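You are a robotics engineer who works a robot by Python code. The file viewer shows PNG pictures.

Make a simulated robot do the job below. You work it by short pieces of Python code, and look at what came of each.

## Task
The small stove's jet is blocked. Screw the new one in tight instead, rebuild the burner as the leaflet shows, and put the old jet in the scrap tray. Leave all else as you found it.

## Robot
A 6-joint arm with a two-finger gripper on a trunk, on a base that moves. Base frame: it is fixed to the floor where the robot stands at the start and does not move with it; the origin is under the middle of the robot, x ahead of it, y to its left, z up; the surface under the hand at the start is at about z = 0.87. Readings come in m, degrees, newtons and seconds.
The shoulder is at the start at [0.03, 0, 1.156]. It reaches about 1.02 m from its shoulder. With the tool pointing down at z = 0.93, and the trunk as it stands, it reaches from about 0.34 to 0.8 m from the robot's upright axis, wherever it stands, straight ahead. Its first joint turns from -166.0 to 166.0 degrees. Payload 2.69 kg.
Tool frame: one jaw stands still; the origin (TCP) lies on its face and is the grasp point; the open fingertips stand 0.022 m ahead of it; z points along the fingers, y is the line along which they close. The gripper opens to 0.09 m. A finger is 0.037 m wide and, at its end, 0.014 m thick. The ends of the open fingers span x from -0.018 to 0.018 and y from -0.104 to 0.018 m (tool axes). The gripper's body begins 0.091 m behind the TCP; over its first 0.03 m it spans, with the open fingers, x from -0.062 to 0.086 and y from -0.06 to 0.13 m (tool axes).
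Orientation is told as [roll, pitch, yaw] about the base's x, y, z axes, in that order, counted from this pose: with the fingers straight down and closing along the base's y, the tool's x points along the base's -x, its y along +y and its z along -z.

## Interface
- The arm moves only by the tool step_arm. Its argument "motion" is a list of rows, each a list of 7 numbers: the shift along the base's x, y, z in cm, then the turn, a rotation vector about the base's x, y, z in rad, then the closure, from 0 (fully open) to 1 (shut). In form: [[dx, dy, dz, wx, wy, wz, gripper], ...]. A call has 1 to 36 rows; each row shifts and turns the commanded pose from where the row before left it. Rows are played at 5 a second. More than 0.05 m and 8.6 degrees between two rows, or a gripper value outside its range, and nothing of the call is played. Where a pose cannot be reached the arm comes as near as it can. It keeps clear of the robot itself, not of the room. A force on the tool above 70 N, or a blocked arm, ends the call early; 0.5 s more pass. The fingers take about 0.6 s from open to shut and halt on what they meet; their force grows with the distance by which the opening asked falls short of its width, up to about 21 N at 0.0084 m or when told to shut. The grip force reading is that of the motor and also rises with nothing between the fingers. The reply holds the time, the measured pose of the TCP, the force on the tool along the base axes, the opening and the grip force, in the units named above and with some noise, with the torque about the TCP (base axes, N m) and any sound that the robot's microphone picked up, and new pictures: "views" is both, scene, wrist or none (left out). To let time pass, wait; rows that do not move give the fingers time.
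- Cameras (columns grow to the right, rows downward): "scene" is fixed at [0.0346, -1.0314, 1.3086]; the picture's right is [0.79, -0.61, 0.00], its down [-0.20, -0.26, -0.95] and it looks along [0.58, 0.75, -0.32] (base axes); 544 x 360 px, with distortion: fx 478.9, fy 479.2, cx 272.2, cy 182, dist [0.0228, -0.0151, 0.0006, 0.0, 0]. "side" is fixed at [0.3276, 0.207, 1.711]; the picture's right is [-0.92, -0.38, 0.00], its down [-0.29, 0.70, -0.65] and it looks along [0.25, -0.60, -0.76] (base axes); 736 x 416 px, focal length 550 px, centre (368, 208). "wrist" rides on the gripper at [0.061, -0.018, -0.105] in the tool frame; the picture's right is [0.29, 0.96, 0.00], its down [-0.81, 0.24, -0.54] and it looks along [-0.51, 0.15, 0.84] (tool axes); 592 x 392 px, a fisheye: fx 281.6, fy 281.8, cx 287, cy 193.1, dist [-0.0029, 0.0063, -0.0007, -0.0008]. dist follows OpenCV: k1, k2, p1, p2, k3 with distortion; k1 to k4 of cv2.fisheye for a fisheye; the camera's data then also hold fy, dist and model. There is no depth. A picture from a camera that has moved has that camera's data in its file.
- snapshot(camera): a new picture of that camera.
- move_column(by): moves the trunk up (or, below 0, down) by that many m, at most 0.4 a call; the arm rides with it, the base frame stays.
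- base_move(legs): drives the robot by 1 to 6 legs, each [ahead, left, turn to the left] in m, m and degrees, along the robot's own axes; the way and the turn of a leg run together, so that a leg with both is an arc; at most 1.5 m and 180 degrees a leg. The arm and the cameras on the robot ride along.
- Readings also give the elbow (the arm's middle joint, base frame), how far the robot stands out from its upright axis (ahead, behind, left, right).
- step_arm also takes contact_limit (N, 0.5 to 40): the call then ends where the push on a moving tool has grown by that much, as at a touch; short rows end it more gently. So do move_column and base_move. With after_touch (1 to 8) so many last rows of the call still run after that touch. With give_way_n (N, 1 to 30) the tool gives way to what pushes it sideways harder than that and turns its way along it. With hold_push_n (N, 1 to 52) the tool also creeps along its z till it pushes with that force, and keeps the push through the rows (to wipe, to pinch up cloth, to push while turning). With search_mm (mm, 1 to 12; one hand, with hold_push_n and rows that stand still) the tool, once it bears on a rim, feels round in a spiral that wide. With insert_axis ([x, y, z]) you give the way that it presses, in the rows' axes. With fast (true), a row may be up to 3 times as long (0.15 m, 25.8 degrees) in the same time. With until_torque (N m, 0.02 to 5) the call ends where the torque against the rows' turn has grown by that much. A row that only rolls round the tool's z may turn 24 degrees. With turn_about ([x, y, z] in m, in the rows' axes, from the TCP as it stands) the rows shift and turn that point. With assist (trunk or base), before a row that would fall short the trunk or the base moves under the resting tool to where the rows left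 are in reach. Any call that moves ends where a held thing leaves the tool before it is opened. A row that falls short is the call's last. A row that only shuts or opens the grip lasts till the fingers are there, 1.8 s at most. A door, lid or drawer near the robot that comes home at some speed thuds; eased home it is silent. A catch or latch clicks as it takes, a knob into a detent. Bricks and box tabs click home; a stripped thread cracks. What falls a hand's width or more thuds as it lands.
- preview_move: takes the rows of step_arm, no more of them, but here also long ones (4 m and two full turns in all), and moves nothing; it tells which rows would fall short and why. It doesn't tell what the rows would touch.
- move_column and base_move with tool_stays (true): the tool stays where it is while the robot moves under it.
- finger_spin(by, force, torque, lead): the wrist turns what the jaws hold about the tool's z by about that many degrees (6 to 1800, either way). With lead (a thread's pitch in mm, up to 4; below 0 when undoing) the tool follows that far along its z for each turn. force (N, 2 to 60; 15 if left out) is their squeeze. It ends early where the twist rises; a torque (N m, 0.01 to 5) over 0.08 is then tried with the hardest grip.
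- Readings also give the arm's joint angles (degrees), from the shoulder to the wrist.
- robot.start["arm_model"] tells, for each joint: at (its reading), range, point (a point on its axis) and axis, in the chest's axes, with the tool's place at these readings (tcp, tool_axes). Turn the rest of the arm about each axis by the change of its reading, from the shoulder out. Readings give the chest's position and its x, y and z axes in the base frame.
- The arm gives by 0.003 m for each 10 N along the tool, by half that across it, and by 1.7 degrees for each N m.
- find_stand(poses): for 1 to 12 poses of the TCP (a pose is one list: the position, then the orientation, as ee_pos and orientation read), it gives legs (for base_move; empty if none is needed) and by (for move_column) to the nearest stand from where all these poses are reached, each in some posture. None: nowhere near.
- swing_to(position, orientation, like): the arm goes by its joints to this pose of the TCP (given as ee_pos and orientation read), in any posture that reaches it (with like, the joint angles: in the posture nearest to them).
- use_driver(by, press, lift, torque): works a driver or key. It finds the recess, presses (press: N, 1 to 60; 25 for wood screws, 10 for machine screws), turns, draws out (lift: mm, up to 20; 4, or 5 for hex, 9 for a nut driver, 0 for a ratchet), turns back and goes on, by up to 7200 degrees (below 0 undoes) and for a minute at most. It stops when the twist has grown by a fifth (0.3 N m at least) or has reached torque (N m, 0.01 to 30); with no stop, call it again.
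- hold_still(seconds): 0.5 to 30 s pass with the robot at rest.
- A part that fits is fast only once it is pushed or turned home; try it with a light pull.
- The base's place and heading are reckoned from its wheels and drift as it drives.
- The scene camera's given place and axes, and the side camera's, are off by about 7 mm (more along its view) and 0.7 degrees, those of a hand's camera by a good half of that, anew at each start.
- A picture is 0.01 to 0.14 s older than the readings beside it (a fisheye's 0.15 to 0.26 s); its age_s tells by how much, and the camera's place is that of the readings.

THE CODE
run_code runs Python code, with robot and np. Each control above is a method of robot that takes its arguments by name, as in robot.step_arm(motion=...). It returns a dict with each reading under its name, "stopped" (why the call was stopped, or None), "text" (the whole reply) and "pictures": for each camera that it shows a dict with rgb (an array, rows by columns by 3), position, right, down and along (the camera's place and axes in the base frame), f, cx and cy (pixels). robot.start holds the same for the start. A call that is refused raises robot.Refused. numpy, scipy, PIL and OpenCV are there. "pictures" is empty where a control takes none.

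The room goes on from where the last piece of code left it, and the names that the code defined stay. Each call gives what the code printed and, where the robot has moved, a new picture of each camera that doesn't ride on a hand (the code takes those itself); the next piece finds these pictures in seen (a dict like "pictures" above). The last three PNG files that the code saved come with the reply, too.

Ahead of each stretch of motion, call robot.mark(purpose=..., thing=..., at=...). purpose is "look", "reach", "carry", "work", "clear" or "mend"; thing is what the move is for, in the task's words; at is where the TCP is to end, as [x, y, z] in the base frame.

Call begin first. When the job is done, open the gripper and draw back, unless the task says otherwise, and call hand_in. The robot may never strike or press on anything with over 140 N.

Request:
begin()

```text
The code runs in /workdir/runs/start0.
t: 0.0
ee_pos: [0.2735, -0.3267, 1.2151]
orientation: [0.0, 0.1, 0.0]
wrist_force: [1.1, -0.4, 0.1]
wrist_torque: [0.02, -0.02, -0.01]
finger_gap: 0.0901
finger_force: 0.2
joint angles: [53.3, 0.8, 0.0, 111.9, 0.0, 67.3, -53.2]
elbow: [0.0587, -0.0388, 1.565]
trunk travel left (down, up): [-0.225, 0.315]
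robot x, y, heading: [-0.001, -0.0028, 0.2]
stands out: [0.349, 0.27, 0.27, 0.434]
chest position: [0.0014, -0.0019, 1.1552]
chest axes: [[1.0, 0.0, -0.0013], [0.0, 1.0, 0.0012], [0.0013, -0.0012, 1.0]]
at 0 s; pictures: scene, side
```

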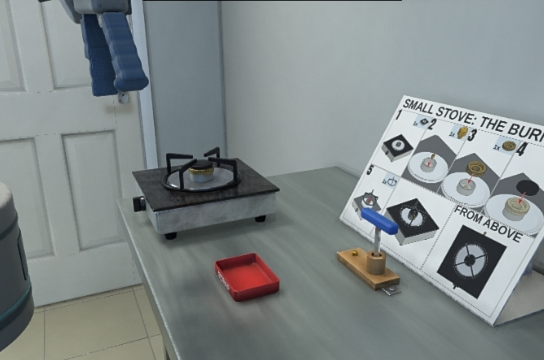

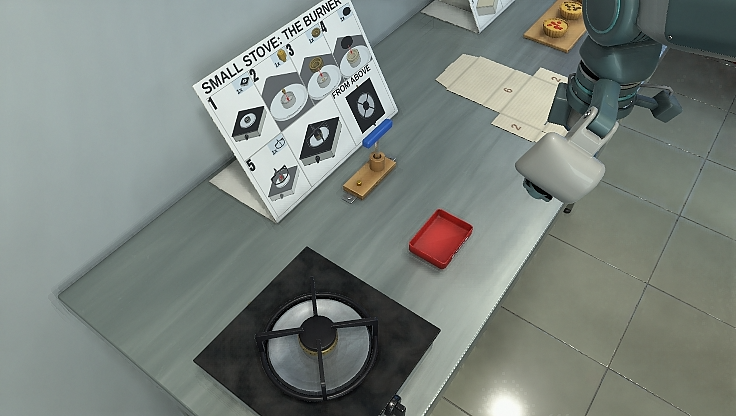

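```python
import cv2, numpy as np
from PIL import Image
S=robot.start
print(S.keys())
for k,v in S.items():
    if k not in('pictures','text'): print(k,v)
for c,p in S['pictures'].items():
    print(c,{k:v for k,v in p.items() if k!='rgb'})
def crop(img,x0,y0,x1,y1,s,fn):
    im=Image.fromarray(img[y0:y1,x0:x1]).resize(((x1-x0)*s,(y1-y0)*s),Image.BICUBIC); im.save(fn)
crop(S['pictures']['scene']['rgb'],330,85,544,335,5,'a.png')
crop(S['pictures']['side']['rgb'],185,0,415,230,5,'b.png')
w=robot.snapshot(camera='wrist')
print(w.keys())
Image.fromarray(w['pictures']['wrist']['rgb']).resize((1184,784),Image.BICUBIC).save('c.png')
```

```text
dict_keys(['stopped', 'text', 't', 'ee_pos', 'orientation', 'wrist_force', 'wrist_torque', 'finger_gap', 'finger_force', 'joint angles', 'elbow', 'trunk travel left (down, up)', 'robot x, y, heading', 'stands out', 'chest position', 'chest axes', 'pictures', 'arm_model'])
stopped None
t 0.0
ee_pos [0.2735, -0.3267, 1.2151]
orientation [0.0, 0.1, 0.0]
wrist_force [1.1, -0.4, 0.1]
wrist_torque [0.02, -0.02, -0.01]
finger_gap 0.0901
finger_force 0.2
joint angles [53.3, 0.8, 0.0, 111.9, 0.0, 67.3, -53.2]
elbow [0.0587, -0.0388, 1.565]
trunk travel left (down, up) [-0.225, 0.315]
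robot x, y, heading [-0.001, -0.0028, 0.2]
stands out [0.349, 0.27, 0.27, 0.434]
chest position [0.0014, -0.0019, 1.1552]
chest axes [[1.0, 0.0, -0.0013], [0.0, 1.0, 0.0012], [0.0013, -0.0012, 1.0]]
arm_model {'at': [53.25, 0.79, 0.0, 111.89, -0.04, 67.27, -53.22], 'range': [[-164.0, 164.0], [-84.0, 118.0], [0.0, 0.0], [2.0, 147.0], [-164.0, 164.0], [-115.0, 115.0], [-172.0, 172.0]], 'point': [[0.0287, 0.0012, -0.1724], [0.0285, 0.0014, 0.0007], [0.0294, 0.0002, 0.1224], [0.055, -0.0343, 0.4058], [0.1303, -0.1351, 0.3963], [0.2709, -0.3234, 0.2986], [0.271, -0.3236, 0.2286]], 'axis': [[0.0013, -0.0012, -1.0], [0.8013, 0.5983, 0.0003], [0.0, 0.0, 0.0], [0.8013, 0.5983, 0.0003], [0.5526, -0.7398, -0.3839], [0.8011, 0.5985, -0.0003], [0.0014, -0.0023, -1.0]], 'slides': [False, False, False, False, False, False, False], 'tcp': [0.2713, -0.324, 0.0606], 'tool_axes': [[-1.0, 0.0002, -0.0014], [0.0003, 1.0, -0.0023], [0.0014, -0.0023, -1.0]]}
scene {'position': array([ 0.0346, -1.0314,  1.3086]), 'right': array([ 0.7919, -0.6106,  0.    ]), 'down': array([-0.1966, -0.255 , -0.9468]), 'along': array([ 0.5781,  0.7498, -0.322 ]), 'f': 478.9, 'cx': 272.2, 'cy': 182.0, 'fy': 479.2, 'dist': array([ 0.0228, -0.0151,  0.0006,  0.    ,  0.    ]), 'model': 'radial', 'age_s': 0.105}
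wrist {'position': array([ 0.2133, -0.3465,  1.3189]), 'right': array([-2.868e-01,  9.580e-01, -4.000e-04]), 'down': array([0.8091, 0.2424, 0.5355]), 'along': array([ 0.513 ,  0.1532, -0.8446]), 'f': 281.6, 'cx': 287.0, 'cy': 193.1, 'fy': 281.8, 'dist': array([-0.0029,  0.0063, -0.0007, -0.0008]), 'model': 'fisheye', 'age_s': 0.174}
side {'position': array([0.3276, 0.207 , 1.711 ]), 'right': array([-0.9231, -0.3846,  0.    ]), 'down': array([-0.2926,  0.7024, -0.6489]), 'along': array([ 0.2495, -0.599 , -0.7609]), 'f': 550.5, 'cx': 368.0, 'cy': 208.0, 'age_s': 0.121}
dict_keys(['stopped', 'text', 'taken', 'pictures'])
at 0 s; pictures: a.png, b.png, c.png
```

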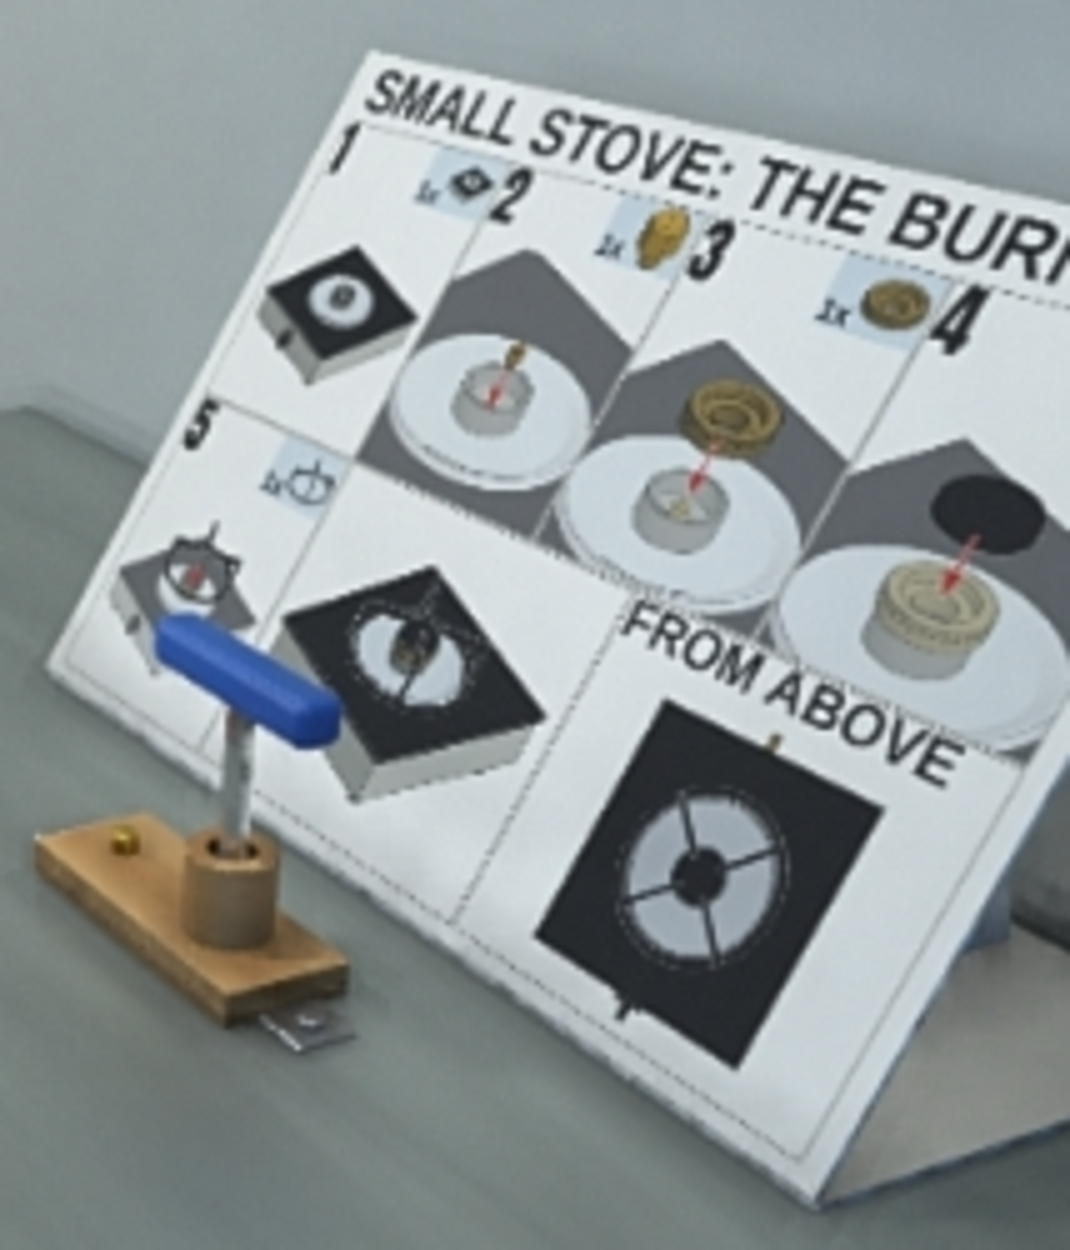

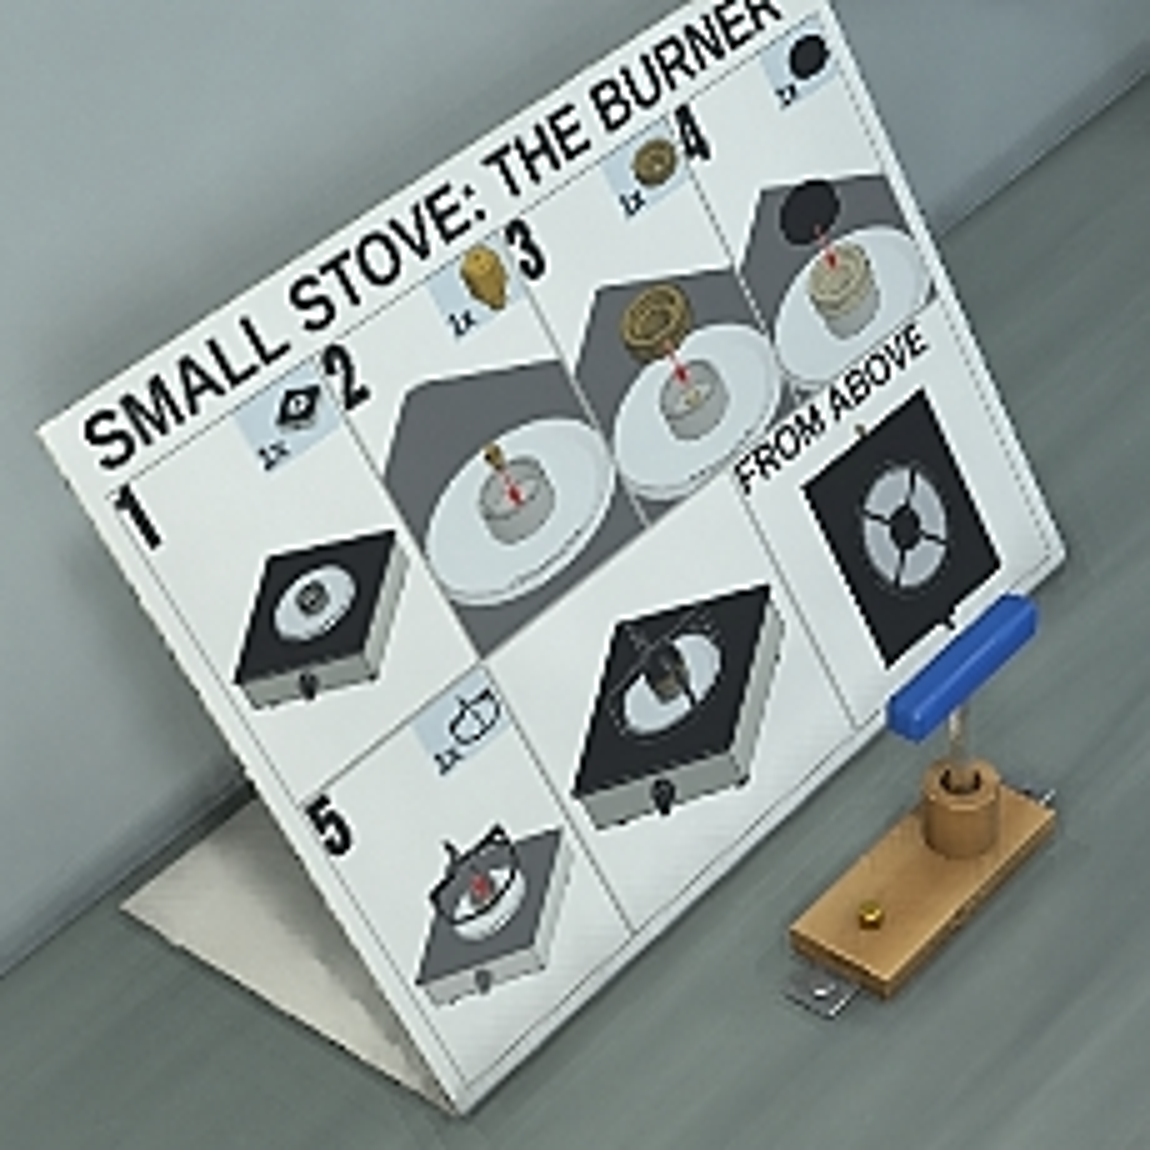

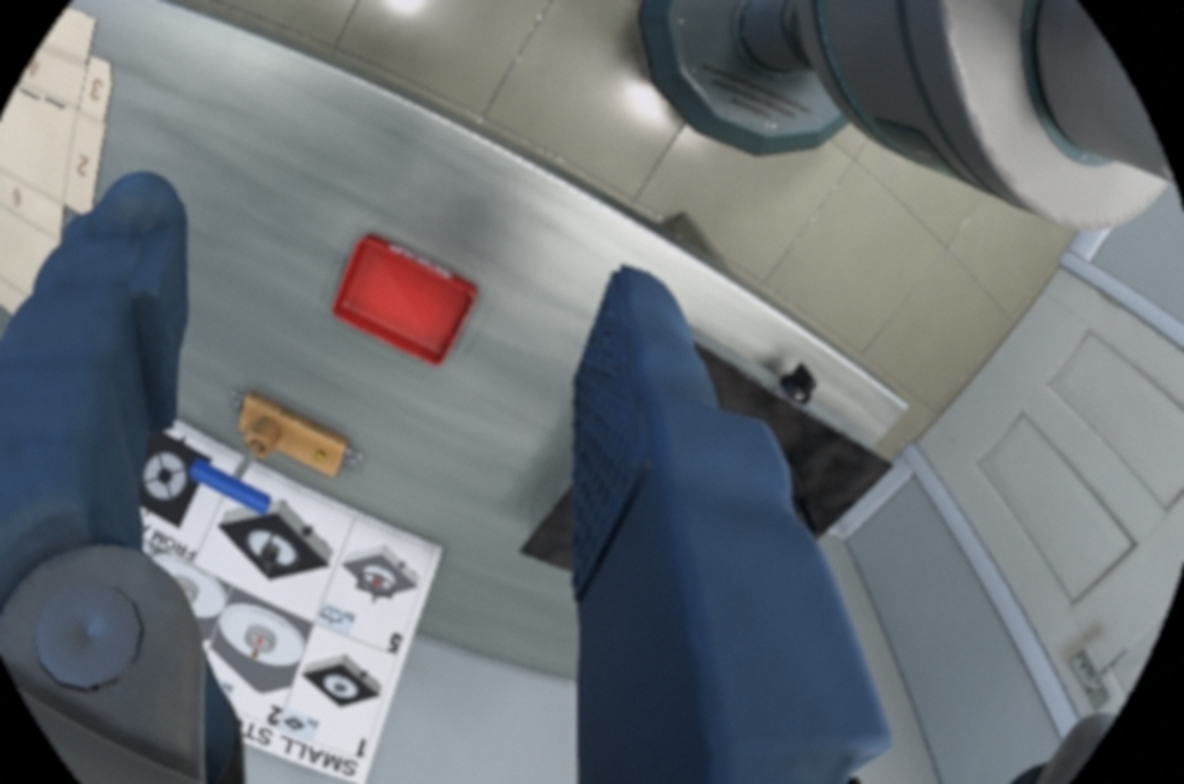

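```python
def snap(cam,n=6):
    ims=[];p=None
    for i in range(n):
        r=robot.snapshot(camera=cam); p=r['pictures'][cam]; ims.append(p['rgb'].astype(np.float32))
    p=dict(p); p['rgb']=np.clip(np.mean(ims,0)+.5,0,255).astype(np.uint8); return p
def crop(img,x0,y0,x1,y1,s,fn,gamma=1.0,grid=0):
    a=img[y0:y1,x0:x1]
    if gamma!=1: a=(255*(a/255.)**gamma).astype(np.uint8)
    a=cv2.resize(a,None,fx=s,fy=s,interpolation=cv2.INTER_CUBIC)
    a=np.ascontiguousarray(a)
    if grid:
        for x in range((x0//grid+1)*grid,x1,grid):
            X=int((x-x0+.5)*s); cv2.line(a,(X,0),(X,8),(255,255,0),1); cv2.putText(a,str(x),(X-12,20),0,.4,(255,255,0),1)
        for y in range((y0//grid+1)*grid,y1,grid):
            Y=int((y-y0+.5)*s); cv2.line(a,(0,Y),(8,Y),(255,255,0),1); cv2.putText(a,str(y),(10,Y+4),0,.4,(255,255,0),1)
    if fn: Image.fromarray(a).save(fn)
    return a
sc0=snap('scene',10); sd0=snap('side',10); wr0=snap('wrist',6)
crop(sc0['rgb'],125,135,290,245,7,'a.png',0.7,10)
crop(sd0['rgb'],185,240,450,416,5,'b.png',0.7,10)
crop(sc0['rgb'],325,195,415,305,9,'c.png',0.8,10)
```

```text
at 0 s; pictures: a.png, b.png, c.png
```

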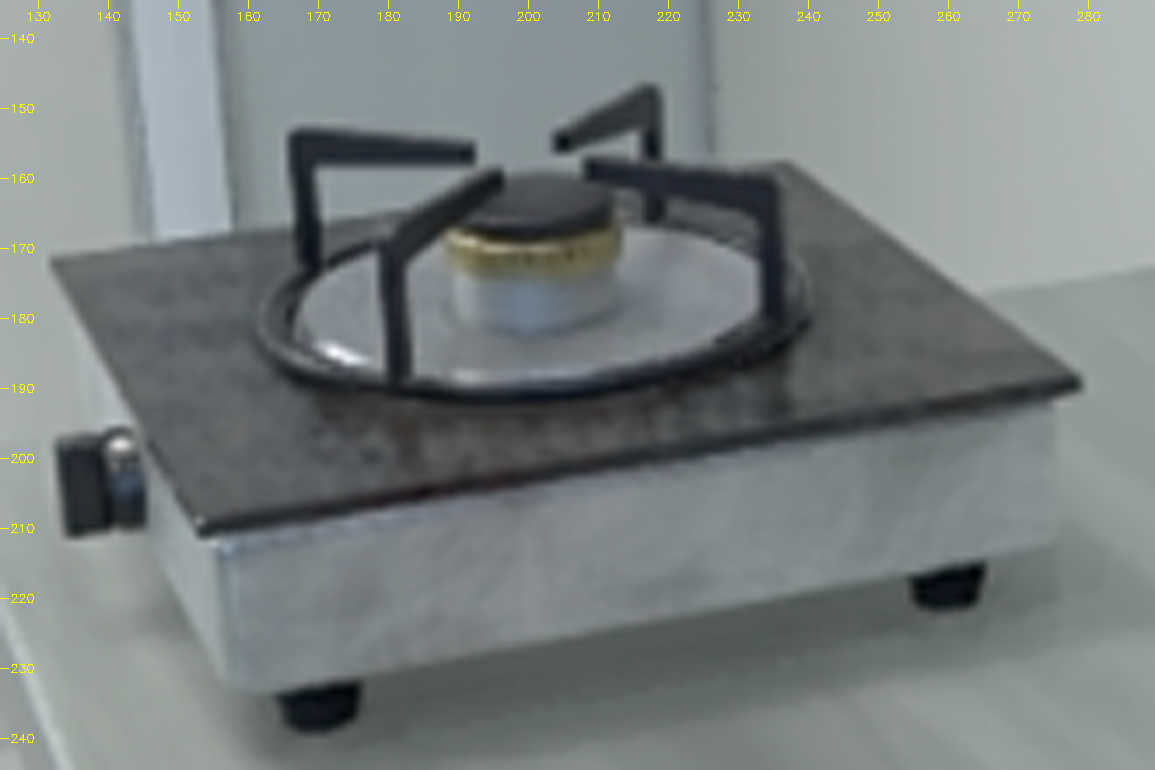

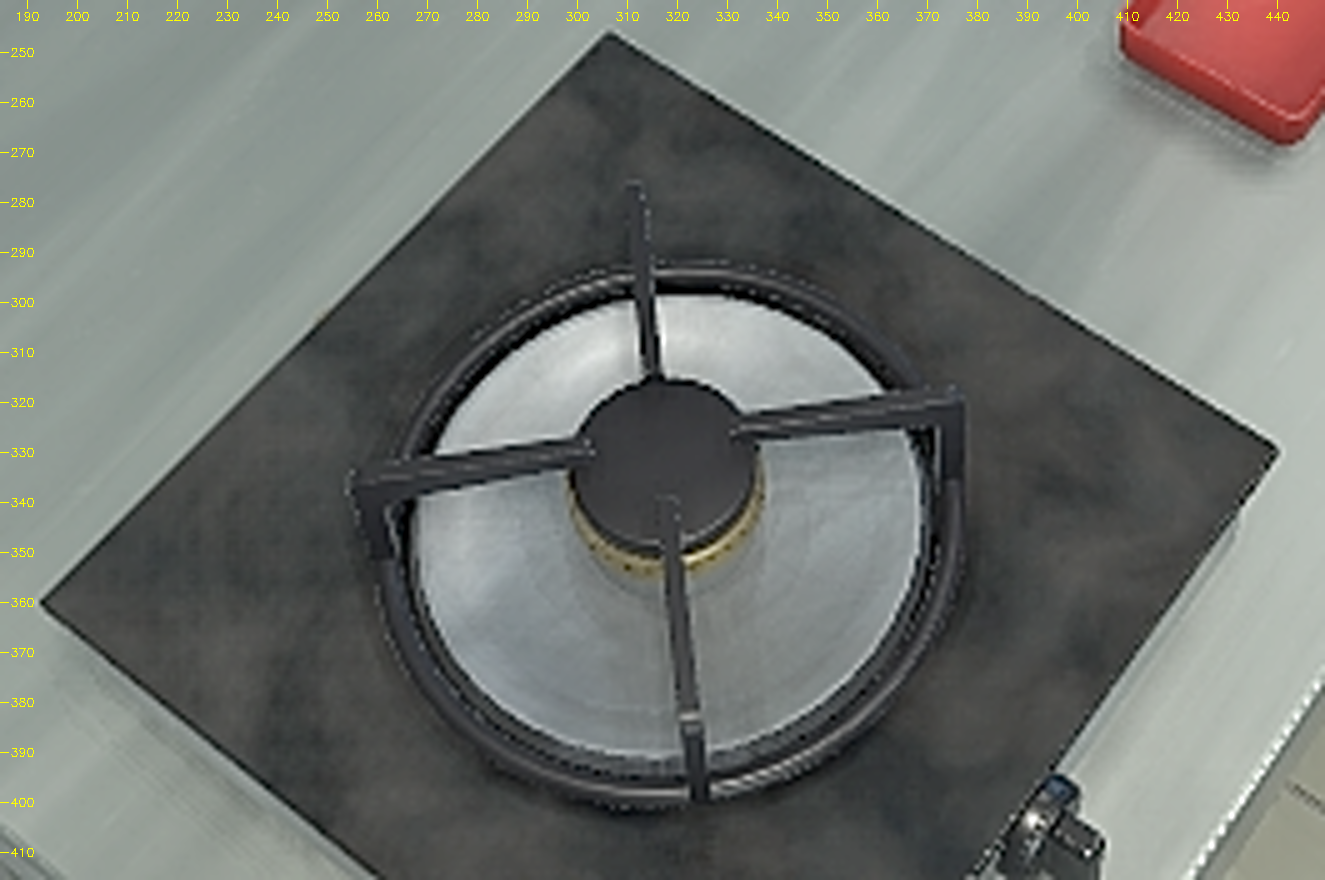

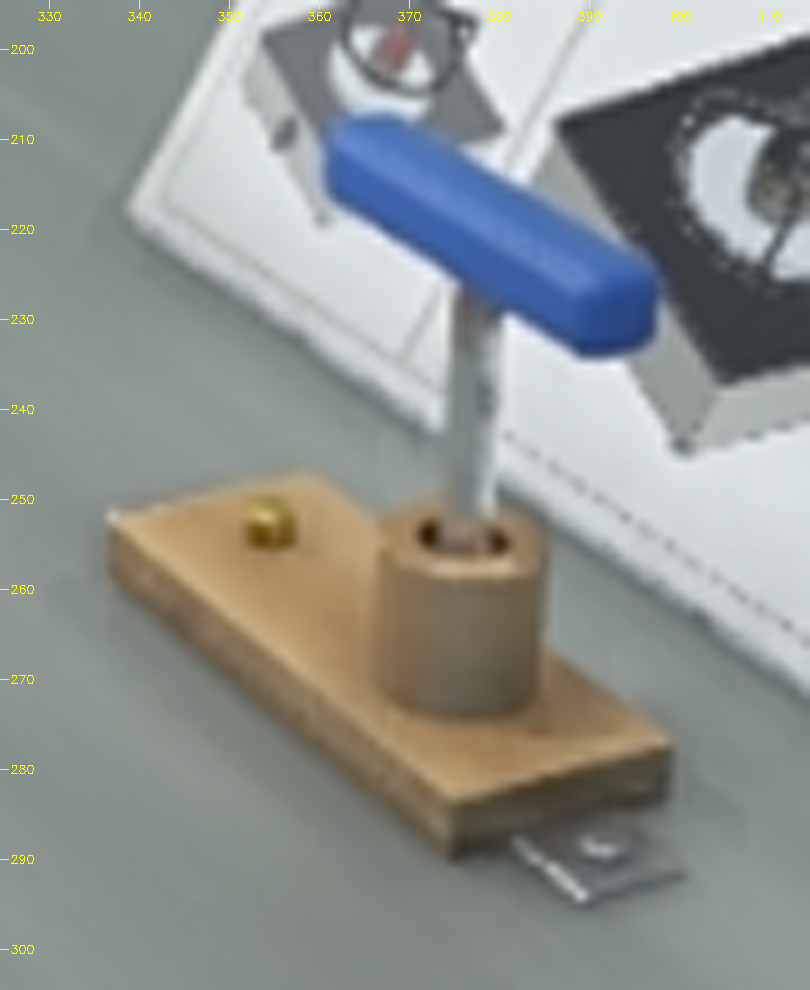

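```python
from scipy.spatial.transform import Rotation as Rot
from scipy.optimize import least_squares
def camR(p): return np.array([p['right'],p['down'],p['along']],float)
def Kof(p): return np.array([[p['f'],0,p['cx']],[0,p.get('fy',p['f']),p['cy']],[0,0,1.]])
def proj(p,X):
    X=np.atleast_2d(np.array(X,float)); C=(X-p['position'])@camR(p).T
    m=p.get('model')
    if m=='fisheye':
        r=np.hypot(C[:,0],C[:,1]); th=np.arctan2(r,C[:,2]); d=p['dist']
        td=th*(1+d[0]*th**2+d[1]*th**4+d[2]*th**6+d[3]*th**8)
        x=C[:,0]/np.maximum(r,1e-12)*td; y=C[:,1]/np.maximum(r,1e-12)*td
    else:
        x=C[:,0]/C[:,2]; y=C[:,1]/C[:,2]
        if m=='radial':
            k1,k2,p1,p2,k3=p['dist']; r2=x*x+y*y; g=1+k1*r2+k2*r2*r2+k3*r2**3
            x,y=x*g+2*p1*x*y+p2*(r2+2*x*x), y*g+p1*(r2+2*y*y)+2*p2*x*y
    return np.stack([p['f']*x+p['cx'],p.get('fy',p['f'])*y+p['cy']],1)
def ray(p,u,v):
    x=(u-p['cx'])/p['f']; y=(v-p['cy'])/p.get('fy',p['f']); m=p.get('model')
    if m=='fisheye':
        td=np.hypot(x,y); th=td; d=p['dist']
        for i in range(20): th=td/(1+d[0]*th**2+d[1]*th**4+d[2]*th**6+d[3]*th**8)
        c=np.array([x/td*np.sin(th),y/td*np.sin(th),np.cos(th)])
    elif m=='radial':
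        q=cv2.undistortPoints(np.array([[[u,v]]],float),Kof(p),np.array(p['dist']))[0,0]; c=np.array([q[0],q[1],1])
    else: c=np.array([x,y,1])
    d=camR(p).T@c; return d/np.linalg.norm(d)
def onz(p,u,v,z):
    d=ray(p,u,v); return p['position']+d*(z-p['position'][2])/d[2]
def tri(*obs):
    A=np.zeros((3,3));b=np.zeros(3)
    for p,u,v in obs:
        d=ray(p,u,v); M=np.eye(3)-np.outer(d,d); A+=M; b+=M@p['position']
    X=np.linalg.solve(A,b)
    return X,[np.round(proj(p,X)[0]-[u,v],1) for p,u,v in obs]
np.set_printoptions(precision=4,suppress=True,linewidth=150)
crop(sd0['rgb'],330,110,480,275,6,'a.png',0.8,10)
crop(wr0['rgb'],85,105,250,265,6,'b.png',0.8,10)
crop(sc0['rgb'],205,240,295,310,8,'c.png',0.8,10)
print('corner near-right', tri((sc0,153,209),(sd0,440,329.5)))
print('corner far-right', tri((sc0,279,188.5),(sd0,306.5,246)))
print('corner far-left', tri((sc0,237,157.5),(sd0,192.5,360)))
print('cap', tri((sc0,201,162.8),(sd0,317.5,332)))
print('jet', tri((sc0,354.5,252),(sd0,359,182.3)))
```

```text
corner near-right (array([ 0.3805, -0.204 ,  0.9587]), [array([ 0.3, -0.1]), array([0.3, 0.3])])
corner far-right (array([ 0.6396, -0.2673,  0.9608]), [array([-1. ,  0.7]), array([-0.8, -1.2])])
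corner far-left (array([ 0.6973, -0.0183,  0.9647]), [array([-0.7,  0.4]), array([-0.8, -1.1])])
cap (array([ 0.5393, -0.1113,  1.0009]), [array([-0.7,  0.4]), array([-0.7, -0.9])])
jet (array([ 0.64  , -0.4912,  0.8987]), [array([-1.4,  1.1]), array([-0.8, -1.4])])
at 0 s; pictures: a.png, b.png, c.png
```

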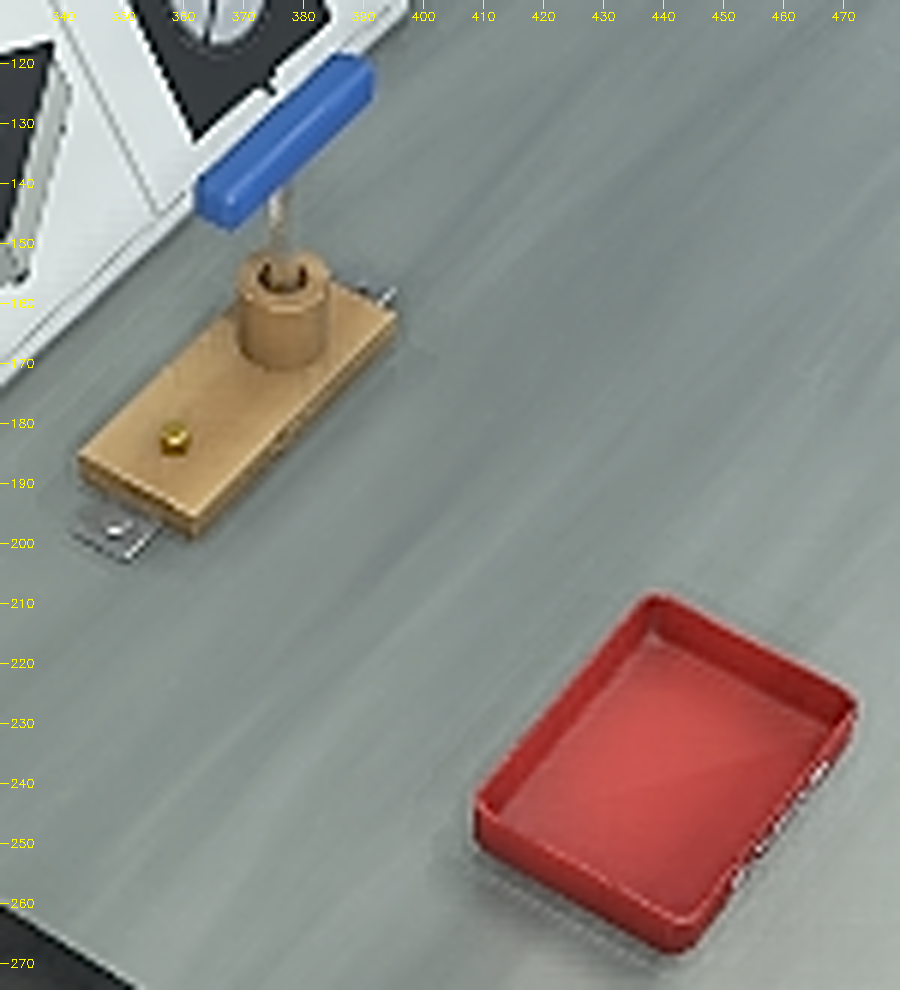

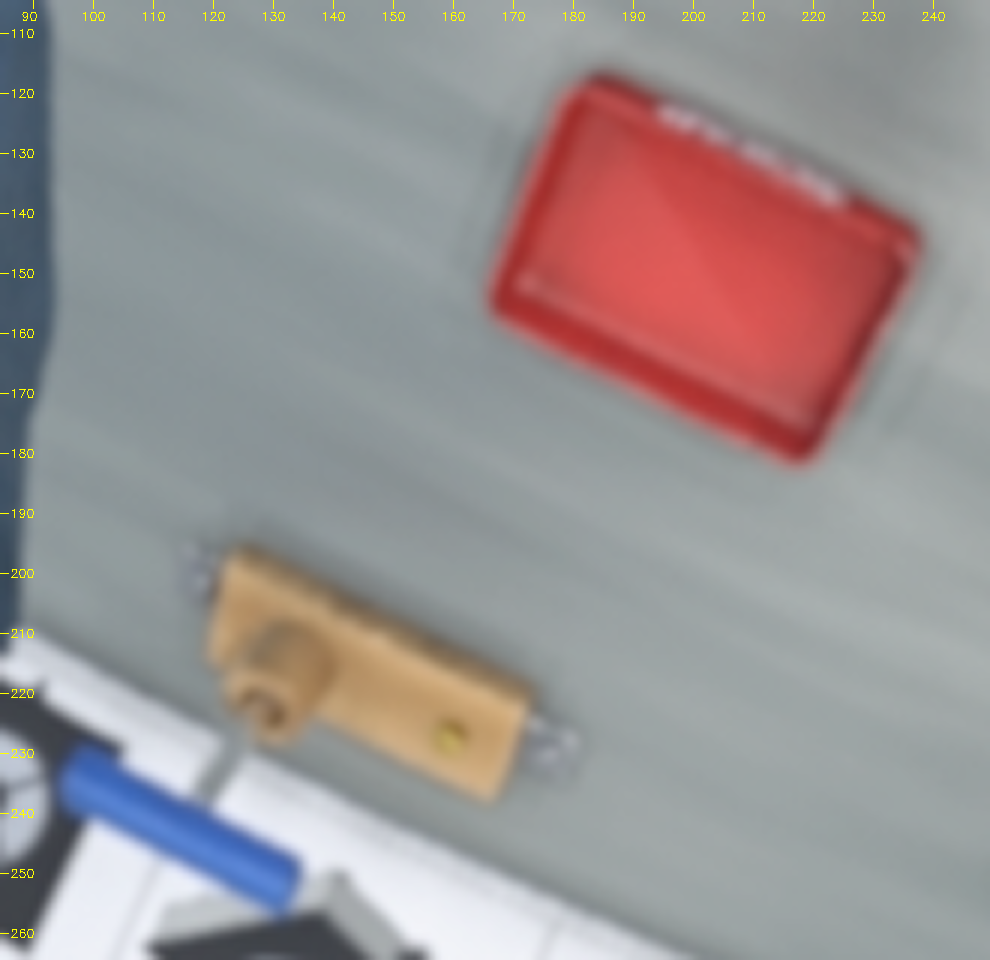

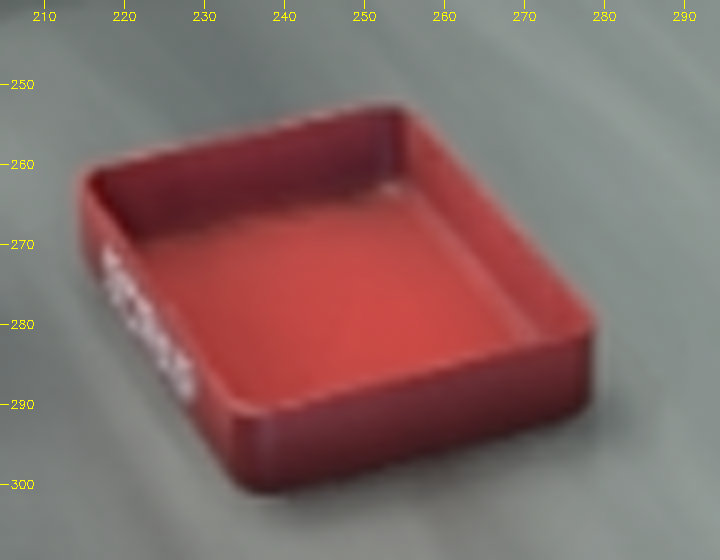

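```python
def adj(p,x):
    q=dict(p); R=Rot.from_rotvec(x[3:6]).as_matrix()
    q['position']=p['position']+x[:3]
    for k in('right','down','along'): q[k]=R@p[k]
    return q
pts={
'stoveNR':dict(sc=(153,209),sd=(440,329.5)),
'stoveFR':dict(sc=(279,188.5),sd=(306.5,246),wr=(260,275.2)),
'stoveFL':dict(sc=(237,157.5),sd=(192.5,360)),
'stoveNL':dict(sc=(131.7,172),wr=(445.7,231.7)),
'cap':dict(sc=(201,162.8),sd=(317.5,332)),
'bNL':dict(sc=(336.8,252),sd=(362,195.5),wr=(172.5,222)),
'bFL':dict(sc=(358.5,247),sd=(342.5,186),wr=(166.5,238)),
'bNR':dict(sc=(375,283.5),sd=(395.5,161.5),wr=(122.5,197.5)),
'bFR':dict(sc=(399,277),wr=(118.5,214)),
'jet':dict(sc=(354.5,252.3),sd=(358.7,182.5),wr=(159.7,227.2)),
'tube':dict(sc=(376,254.3),sd=(376.5,155.3),wr=(128.5,222.5)),
'handle':dict(sc=(379.3,220.5),sd=(377,133),wr=(114.5,243)),
'tNL':dict(sc=(215,261),sd=(443,264),wr=(237,145.5)),
'tFL':dict(sc=(254.5,252.5),sd=(408.5,243.5),wr=(218.5,181.5)),
'tFR':dict(sc=(279,280.5),sd=(438,208.5),wr=(166,156)),
'tNR':dict(sc=(235,291.5),sd=(472.3,227),wr=(181,119)),
'lTL':dict(sc=(404,94.6),sd=(192,85.6)),
'lBL':dict(sc=(339,217.6),sd=(276.2,222),wr=(220.2,272.7)),
'lBR':dict(sc=(493.2,325.2),sd=(397.8,111.6)),
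'a1o':dict(sc=(235.3,160),sd=(311.5,276)),
'a1i':dict(sc=(208,157),),
'a2o':dict(sc=(180,169),sd=(376.5,318.5)),
'a2i':dict(sc=(196,159),sd=(331.5,325)),
'a3o':dict(sc=(166,153.3),sd=(323,383)),
'a3i':dict(sc=(192,155),sd=(318.3,339)),
'a4o':dict(sc=(218,146.7),sd=(255,335)),
'a4i':dict(sc=(204,154),sd=(302.5,328)),
}
pts={k:v for k,v in pts.items() if len(v)>1}
cams0=dict(sc=sc0,sd=sd0,wr=wr0); names=list(pts)
X0=np.array([tri(*[(cams0[c],*uv) for c,uv in pts[n].items()])[0] for n in names])
def res(x):
    r=[];cs={}
    for i,c in enumerate(cams0):
        cs[c]=adj(cams0[c],x[6*i:6*i+6]); k=.55 if c=='wr' else 1
        r+=list(x[6*i:6*i+3]/(.005*k))+list(x[6*i+3:6*i+6]/(np.radians(.45)*k))
    X=x[18:].reshape(-1,3)
    for n,P in zip(names,X):
        for c,uv in pts[n].items(): r+=list((proj(cs[c],P)[0]-uv)/.6)
    return np.array(r)
o=least_squares(res,np.r_[np.zeros(18),X0.ravel()],loss='soft_l1')
print(o.x[:18].reshape(3,6))
for n,P in zip(names,o.x[18:].reshape(-1,3)): print(n,P)
sc=adj(sc0,o.x[:6]); sd=adj(sd0,o.x[6:12]); wr=adj(wr0,o.x[12:18])
print(np.round(o.fun[18:]*.6,1))
```

```text
[[-0.0023  0.0016 -0.0012 -0.0055  0.0087 -0.0028]
 [-0.0069  0.0002  0.0028 -0.0054  0.0009 -0.0033]
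 [ 0.0025 -0.0006 -0.0004  0.0012 -0.0005  0.0014]]
stoveNR [ 0.3729 -0.2139  0.9536]
stoveFR [ 0.6326 -0.2769  0.9553]
stoveFL [ 0.6933 -0.0263  0.9551]
stoveNL [0.4354 0.0409 0.9507]
cap [ 0.5331 -0.1204  0.9931]
bNL [ 0.6123 -0.4742  0.8907]
bFL [ 0.6602 -0.4846  0.8906]
bNR [ 0.5839 -0.5904  0.8909]
bFR [ 0.6304 -0.6022  0.8919]
jet [ 0.631  -0.5009  0.8954]
tube [ 0.6166 -0.5621  0.9221]
handle [ 0.6171 -0.563   0.9844]
tNL [ 0.4111 -0.3736  0.896 ]
tFL [ 0.484  -0.3921  0.8973]
tFR [ 0.4596 -0.4945  0.897 ]
tNR [ 0.3858 -0.4758  0.8959]
lTL [ 0.8866 -0.3871  1.1421]
lBL [ 0.742  -0.3531  0.883 ]
lBR [ 0.6421 -0.7602  0.8817]
a1o [ 0.5776 -0.1945  1.0092]
a2o [ 0.4594 -0.1667  1.0055]
a2i [ 0.5151 -0.1314  1.0078]
a3o [ 0.4883 -0.0485  1.0082]
a3i [ 0.522  -0.1033  1.0098]
a4o [ 0.6074 -0.0752  1.0087]
a4i [ 0.55   -0.1102  1.0092]
[-0.1  0.  -0.1 -0.1 -0.1 -0.3 -0.2  0.1 -0.3 -0.3  0.1 -0.1  0.   0.1  0.2 -0.1  0.1 -0.1 -0.5  0.2 -0.2 -0.2 -0.1  0.1  0.1  0.2 -0.3  0.4  0.1
 -0.1 -0.  -0.4  0.6 -0.4  0.1 -0.1  0.1  0.4 -0.2  0.1  0.2 -0.2  0.2 -0.4 -0.  -0.  -0.   0.1 -0.1 -0.   0.2 -0.3  0.1  0.4 -0.1 -0.2  0.1 -0.1
 -0.  -0.4  0.4 -0.4 -0.3  0.5  0.3 -0.2  0.   1.7 -0.1  0.2  0.1 -0.1  0.1  0.3  0.  -0.1  0.   0.2 -0.2  0.  -0.1 -0.1 -0.3  0.2 -0.3 -0.2 -0.2
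  0.3 -0.1 -0.2  0.2  0.3  0.4  0.   0.3  0.8 -0.2  0.2 -0.2 -0.5 -0.   0.  -0.  -0.   0.1 -0.1  0.1  0.1 -0.6  0.2 -0.2 -0.2  1.1 -0.3  0.3  0.3
 -0.1  0.  -0.  -0.  -0.   0.  -0.  -0.   0.4 -0.2  0.2  0.2]
at 0 s; pictures: none, as the robot has not moved
```

```python
P=dict(zip(names,o.x[18:].reshape(-1,3)))
ang=np.radians(-13.7); U=np.array([np.cos(ang),np.sin(ang),0]); V=np.array([-np.sin(ang),np.cos(ang),0]); Z=np.array([0,0,1.])
def uv(X): return np.array([X@U,X@V,X[2]])
def xy(u,v,z): return U*u+V*v+Z*z
for n in P: print(n,uv(P[n]))
zt=0.877
for q in [(424,415),(561,208),(59,295),(437,80),(492,124),(535,141),(560,135),(210,180),(470,56)]:
    print(q,uv(onz(sd,*q,zt)))
# top-down mosaic
def topdown(p,z,u0,u1,v0,v1,res=0.001):
    us=np.arange(u1,u0,-res); vs=np.arange(v1,v0,-res)
    VV,UU=np.meshgrid(vs,us); X=UU.reshape(-1,1)*U+VV.reshape(-1,1)*V+Z*z
    m=proj(p,X).reshape(len(us),len(vs),2).astype(np.float32)
    return cv2.remap(p['rgb'],m[...,0],m[...,1],cv2.INTER_CUBIC)
a=topdown(sd,zt,0.3,1.1,-0.95,0.35); Image.fromarray(a).save('a.png')
a=crop(sc0['rgb'],50,0,170,110,8,None,0.7,10)
tcp=np.array(S['ee_pos'])
for d in [(0,0,0),(0,0,-.022),(0,-.09,0),(0,-.09,-.022),(.018,0,-.022),(-.018,0,-.022)]:
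    q=proj(sc,tcp+np.array(d))[0]; cv2.circle(a,(int((q[0]-50+.5)*8),int((q[1]+.5)*8)),3,(255,0,0),-1)
Image.fromarray(a).save('b.png')
a=crop(wr0['rgb'],0,0,592,392,2,None,0.7,50)
for d in [(0,0,0),(0,0,-.022),(0,-.09,0),(0,-.09,-.022),(.018,0,-.022),(-.018,0,-.022),(.018,0,0),(-.018,0,0),(.018,0,0.02),(-.018,0,0.02)]:
    q=proj(wr,tcp+np.array(d))[0]; cv2.circle(a,(int((q[0]+.5)*2),int((q[1]+.5)*2)),3,(255,0,0),-1)
Image.fromarray(a).save('c.png')
```

```text
stoveNR [ 0.413  -0.1194  0.9536]
stoveFR [ 0.6802 -0.1192  0.9553]
stoveFL [0.6798 0.1387 0.9551]
stoveNL [0.4134 0.1429 0.9507]
cap [0.5464 0.0092 0.9931]
bNL [ 0.7072 -0.3157  0.8907]
bFL [ 0.7561 -0.3145  0.8906]
bNR [ 0.7072 -0.4353  0.8909]
bFR [ 0.7551 -0.4358  0.8919]
jet [ 0.7317 -0.3372  0.8954]
tube [ 0.7322 -0.4001  0.9221]
handle [ 0.7329 -0.4008  0.9844]
tNL [ 0.4879 -0.2656  0.896 ]
tFL [ 0.5631 -0.2663  0.8973]
tFR [ 0.5637 -0.3716  0.897 ]
tNR [ 0.4875 -0.3709  0.8959]
lTL [ 0.9531 -0.1661  1.1421]
lBL [ 0.8045 -0.1673  0.883 ]
lBR [ 0.8039 -0.5865  0.8817]
a1o [ 0.6072 -0.0522  1.0092]
a2o [ 0.4858 -0.0531  1.0055]
a2i [ 0.5316 -0.0057  1.0078]
a3o [0.4859 0.0685 1.0082]
a3i [0.5316 0.0232 1.0098]
a4o [0.6079 0.0707 1.0087]
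a4i [0.5604 0.0232 1.0092]
(424, 415) [ 0.3727 -0.0218  0.877 ]
(561, 208) [ 0.3727 -0.5353  0.877 ]
(59, 295) [1.0049 0.1796 0.877 ]
(437, 80) [ 0.7954 -0.7507  0.877 ]
(492, 124) [ 0.6051 -0.6824  0.877 ]
(535, 141) [ 0.5001 -0.6878  0.877 ]
(560, 135) [ 0.4629 -0.74    0.877 ]
(210, 180) [ 0.9977 -0.1727  0.877 ]
(470, 56) [ 0.78   -0.8915  0.877 ]
at 0 s; pictures: a.png, b.png, c.png
```

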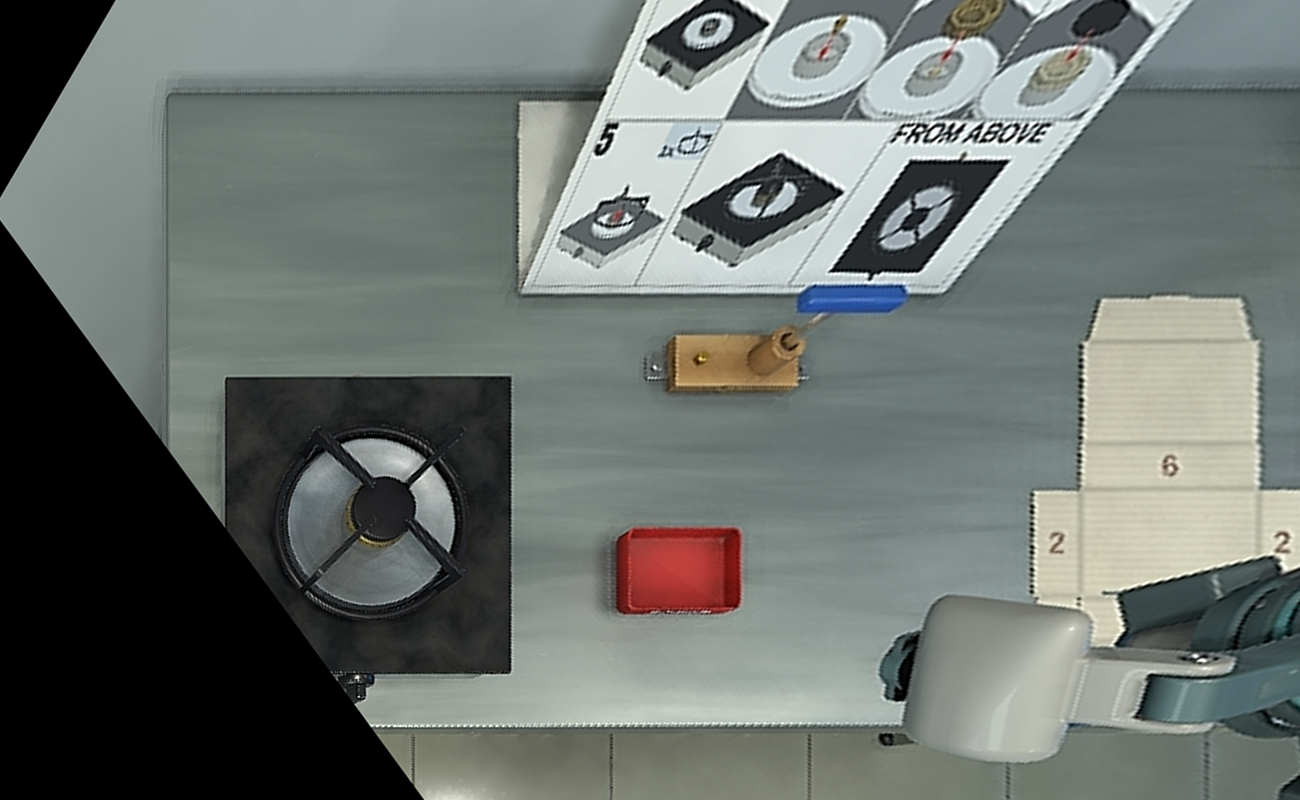

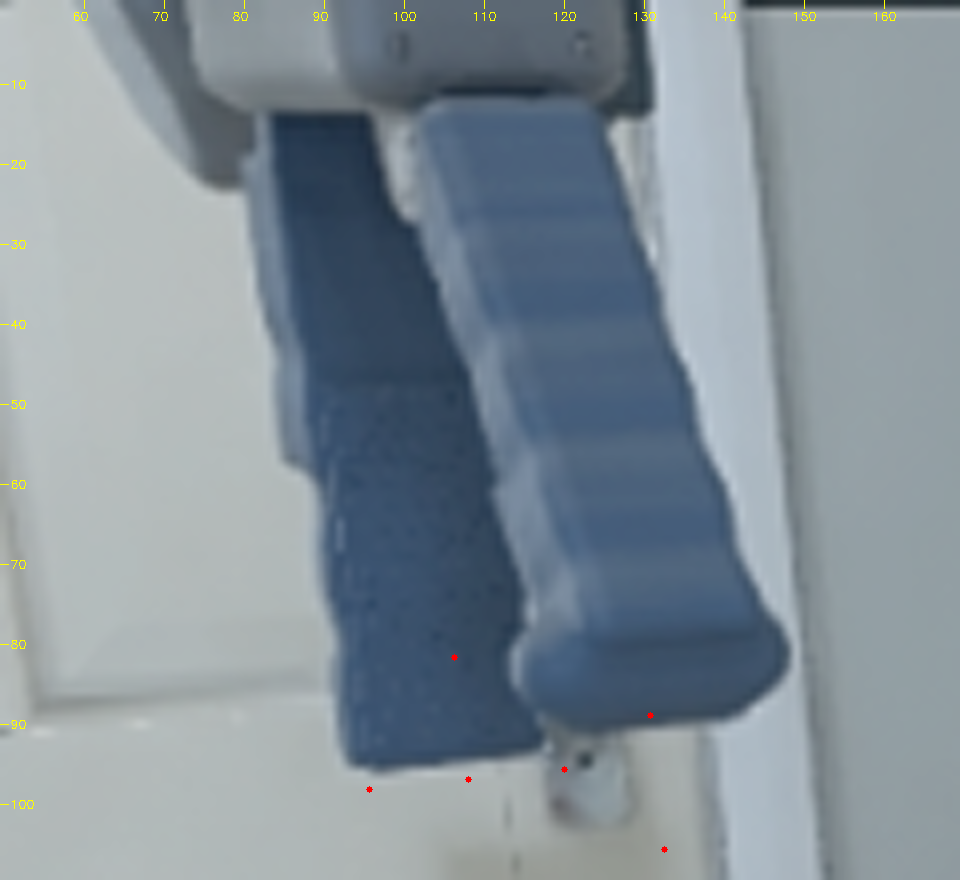

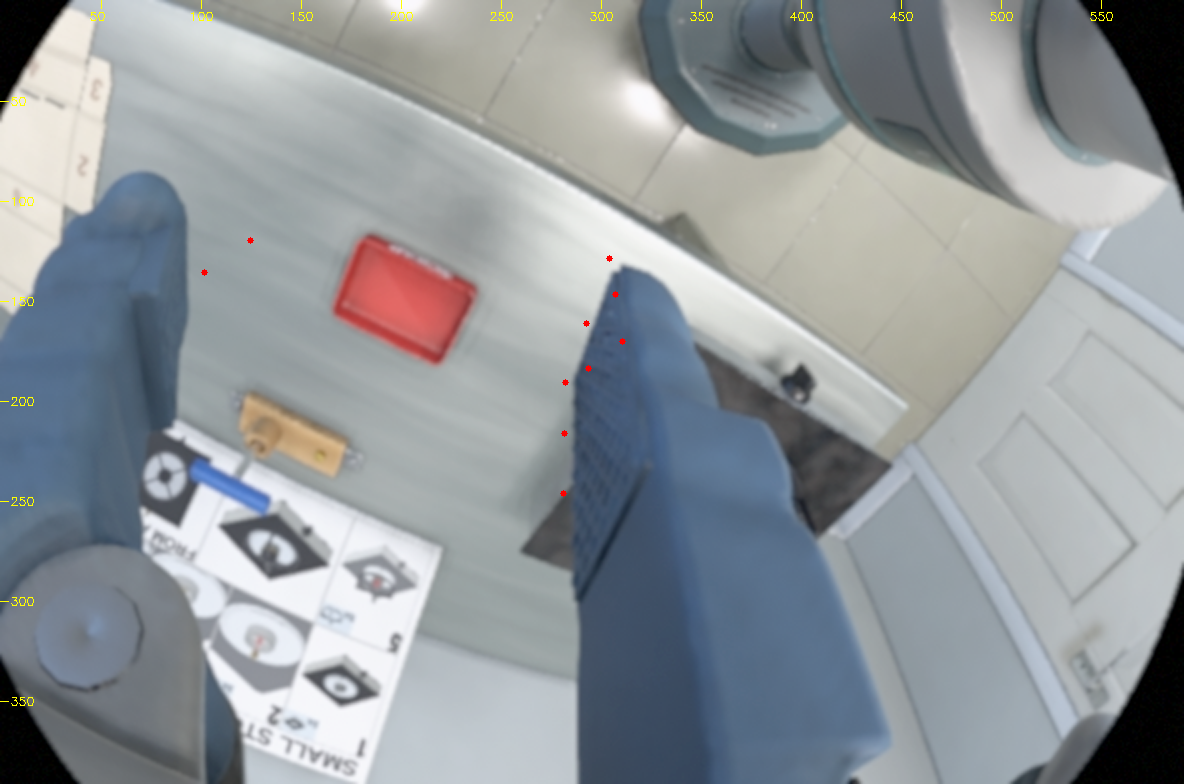

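```python
poses=[[0.617,-0.563,0.98,0,0,76.3],[0.617,-0.563,1.12,0,0,76.3],[0.631,-0.501,0.90,0,0,76.3],[0.533,-0.12,1.0,0,0,31.3],[0.533,-0.12,1.15,0,0,76.3],[0.37,-0.594,0.92,0,0,31.3],[0.435,-0.43,0.90,0,0,0]]
r=robot.find_stand(poses=poses); print(r['text'])
r=robot.preview_move(motion=[[34.3,-23.6,-23.5,0,0,1.33,0]]); print(r['text'])
r=robot.preview_move(motion=[[34.3,-7.6,-10,0,0,1.33,0],[0,0,-13,0,0,0,0]]); print(r['text'])
```

```text
legs: [[0.15, -0.15, 0.0]]
by: 0.0
would fall short: row 1 (row 1: the arm is stretched; short by 0.036 m and 5.0 degrees; no clear posture reaches the last pose from here; it does with the base 0.071 m ahead and -0.071 to the left; it does with the tool turned by [-7.0, -29.0, 0.0] degrees about the base axes; with assist the robot looks for a place from which the rows are in reach)
every row is in reach
at 0 s; pictures: scene, side
```

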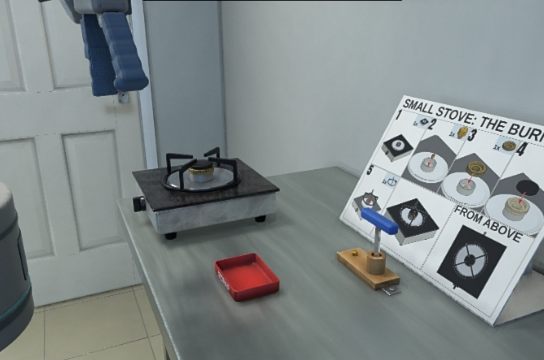

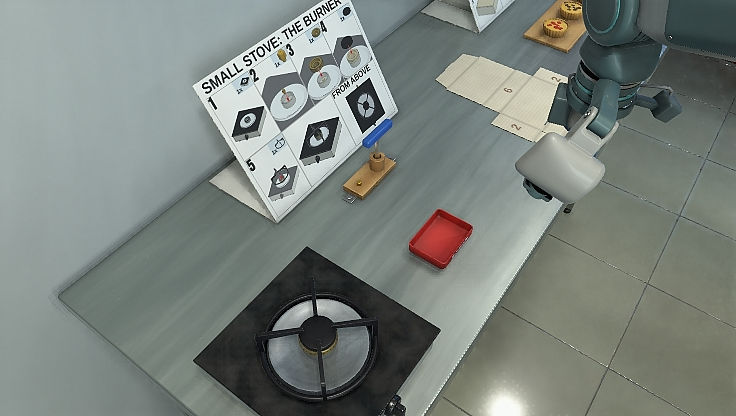

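```python
robot.mark(purpose='reach',thing='pan support of the small stove',at=[0.49,-0.146,1.0])
r=robot.base_move(legs=[[0.0,-0.16,0]]); print(r['text'])
print({k:v for k,v in r['pictures']['scene'].items() if k!='rgb'})
last=r
```

```text
t: 1.8
ee_pos: [0.2721, -0.4928, 1.2127]
orientation: [0.2, 0.2, -0.2]
wrist_force: [0.0, -0.6, -0.3]
wrist_torque: [0.03, -0.03, 0.0]
finger_gap: 0.0901
finger_force: 0.1
joint angles: [53.2, 0.9, 0.0, 111.8, 0.0, 67.4, -53.2]
elbow: [0.0536, -0.2015, 1.5617]
trunk travel left (down, up): [-0.225, 0.315]
robot x, y, heading: [-0.0012, -0.1666, -0.3]
stands out: [0.35, 0.27, 0.27, 0.435]
chest position: [0.0009, -0.1661, 1.1557]
chest axes: [[1.0, -0.0055, -0.0014], [0.0055, 1.0, 0.0016], [0.0014, -0.0016, 1.0]]
{'position': array([ 0.0346, -1.0314,  1.3086]), 'right': array([ 0.7919, -0.6106,  0.    ]), 'down': array([-0.1966, -0.255 , -0.9468]), 'along': array([ 0.5781,  0.7498, -0.322 ]), 'f': 478.9, 'cx': 272.2, 'cy': 182.0, 'fy': 479.2, 'dist': array([ 0.0228, -0.0151,  0.0006,  0.    ,  0.    ]), 'model': 'radial', 'age_s': 0.104}
at 2 s; pictures: scene, side
```

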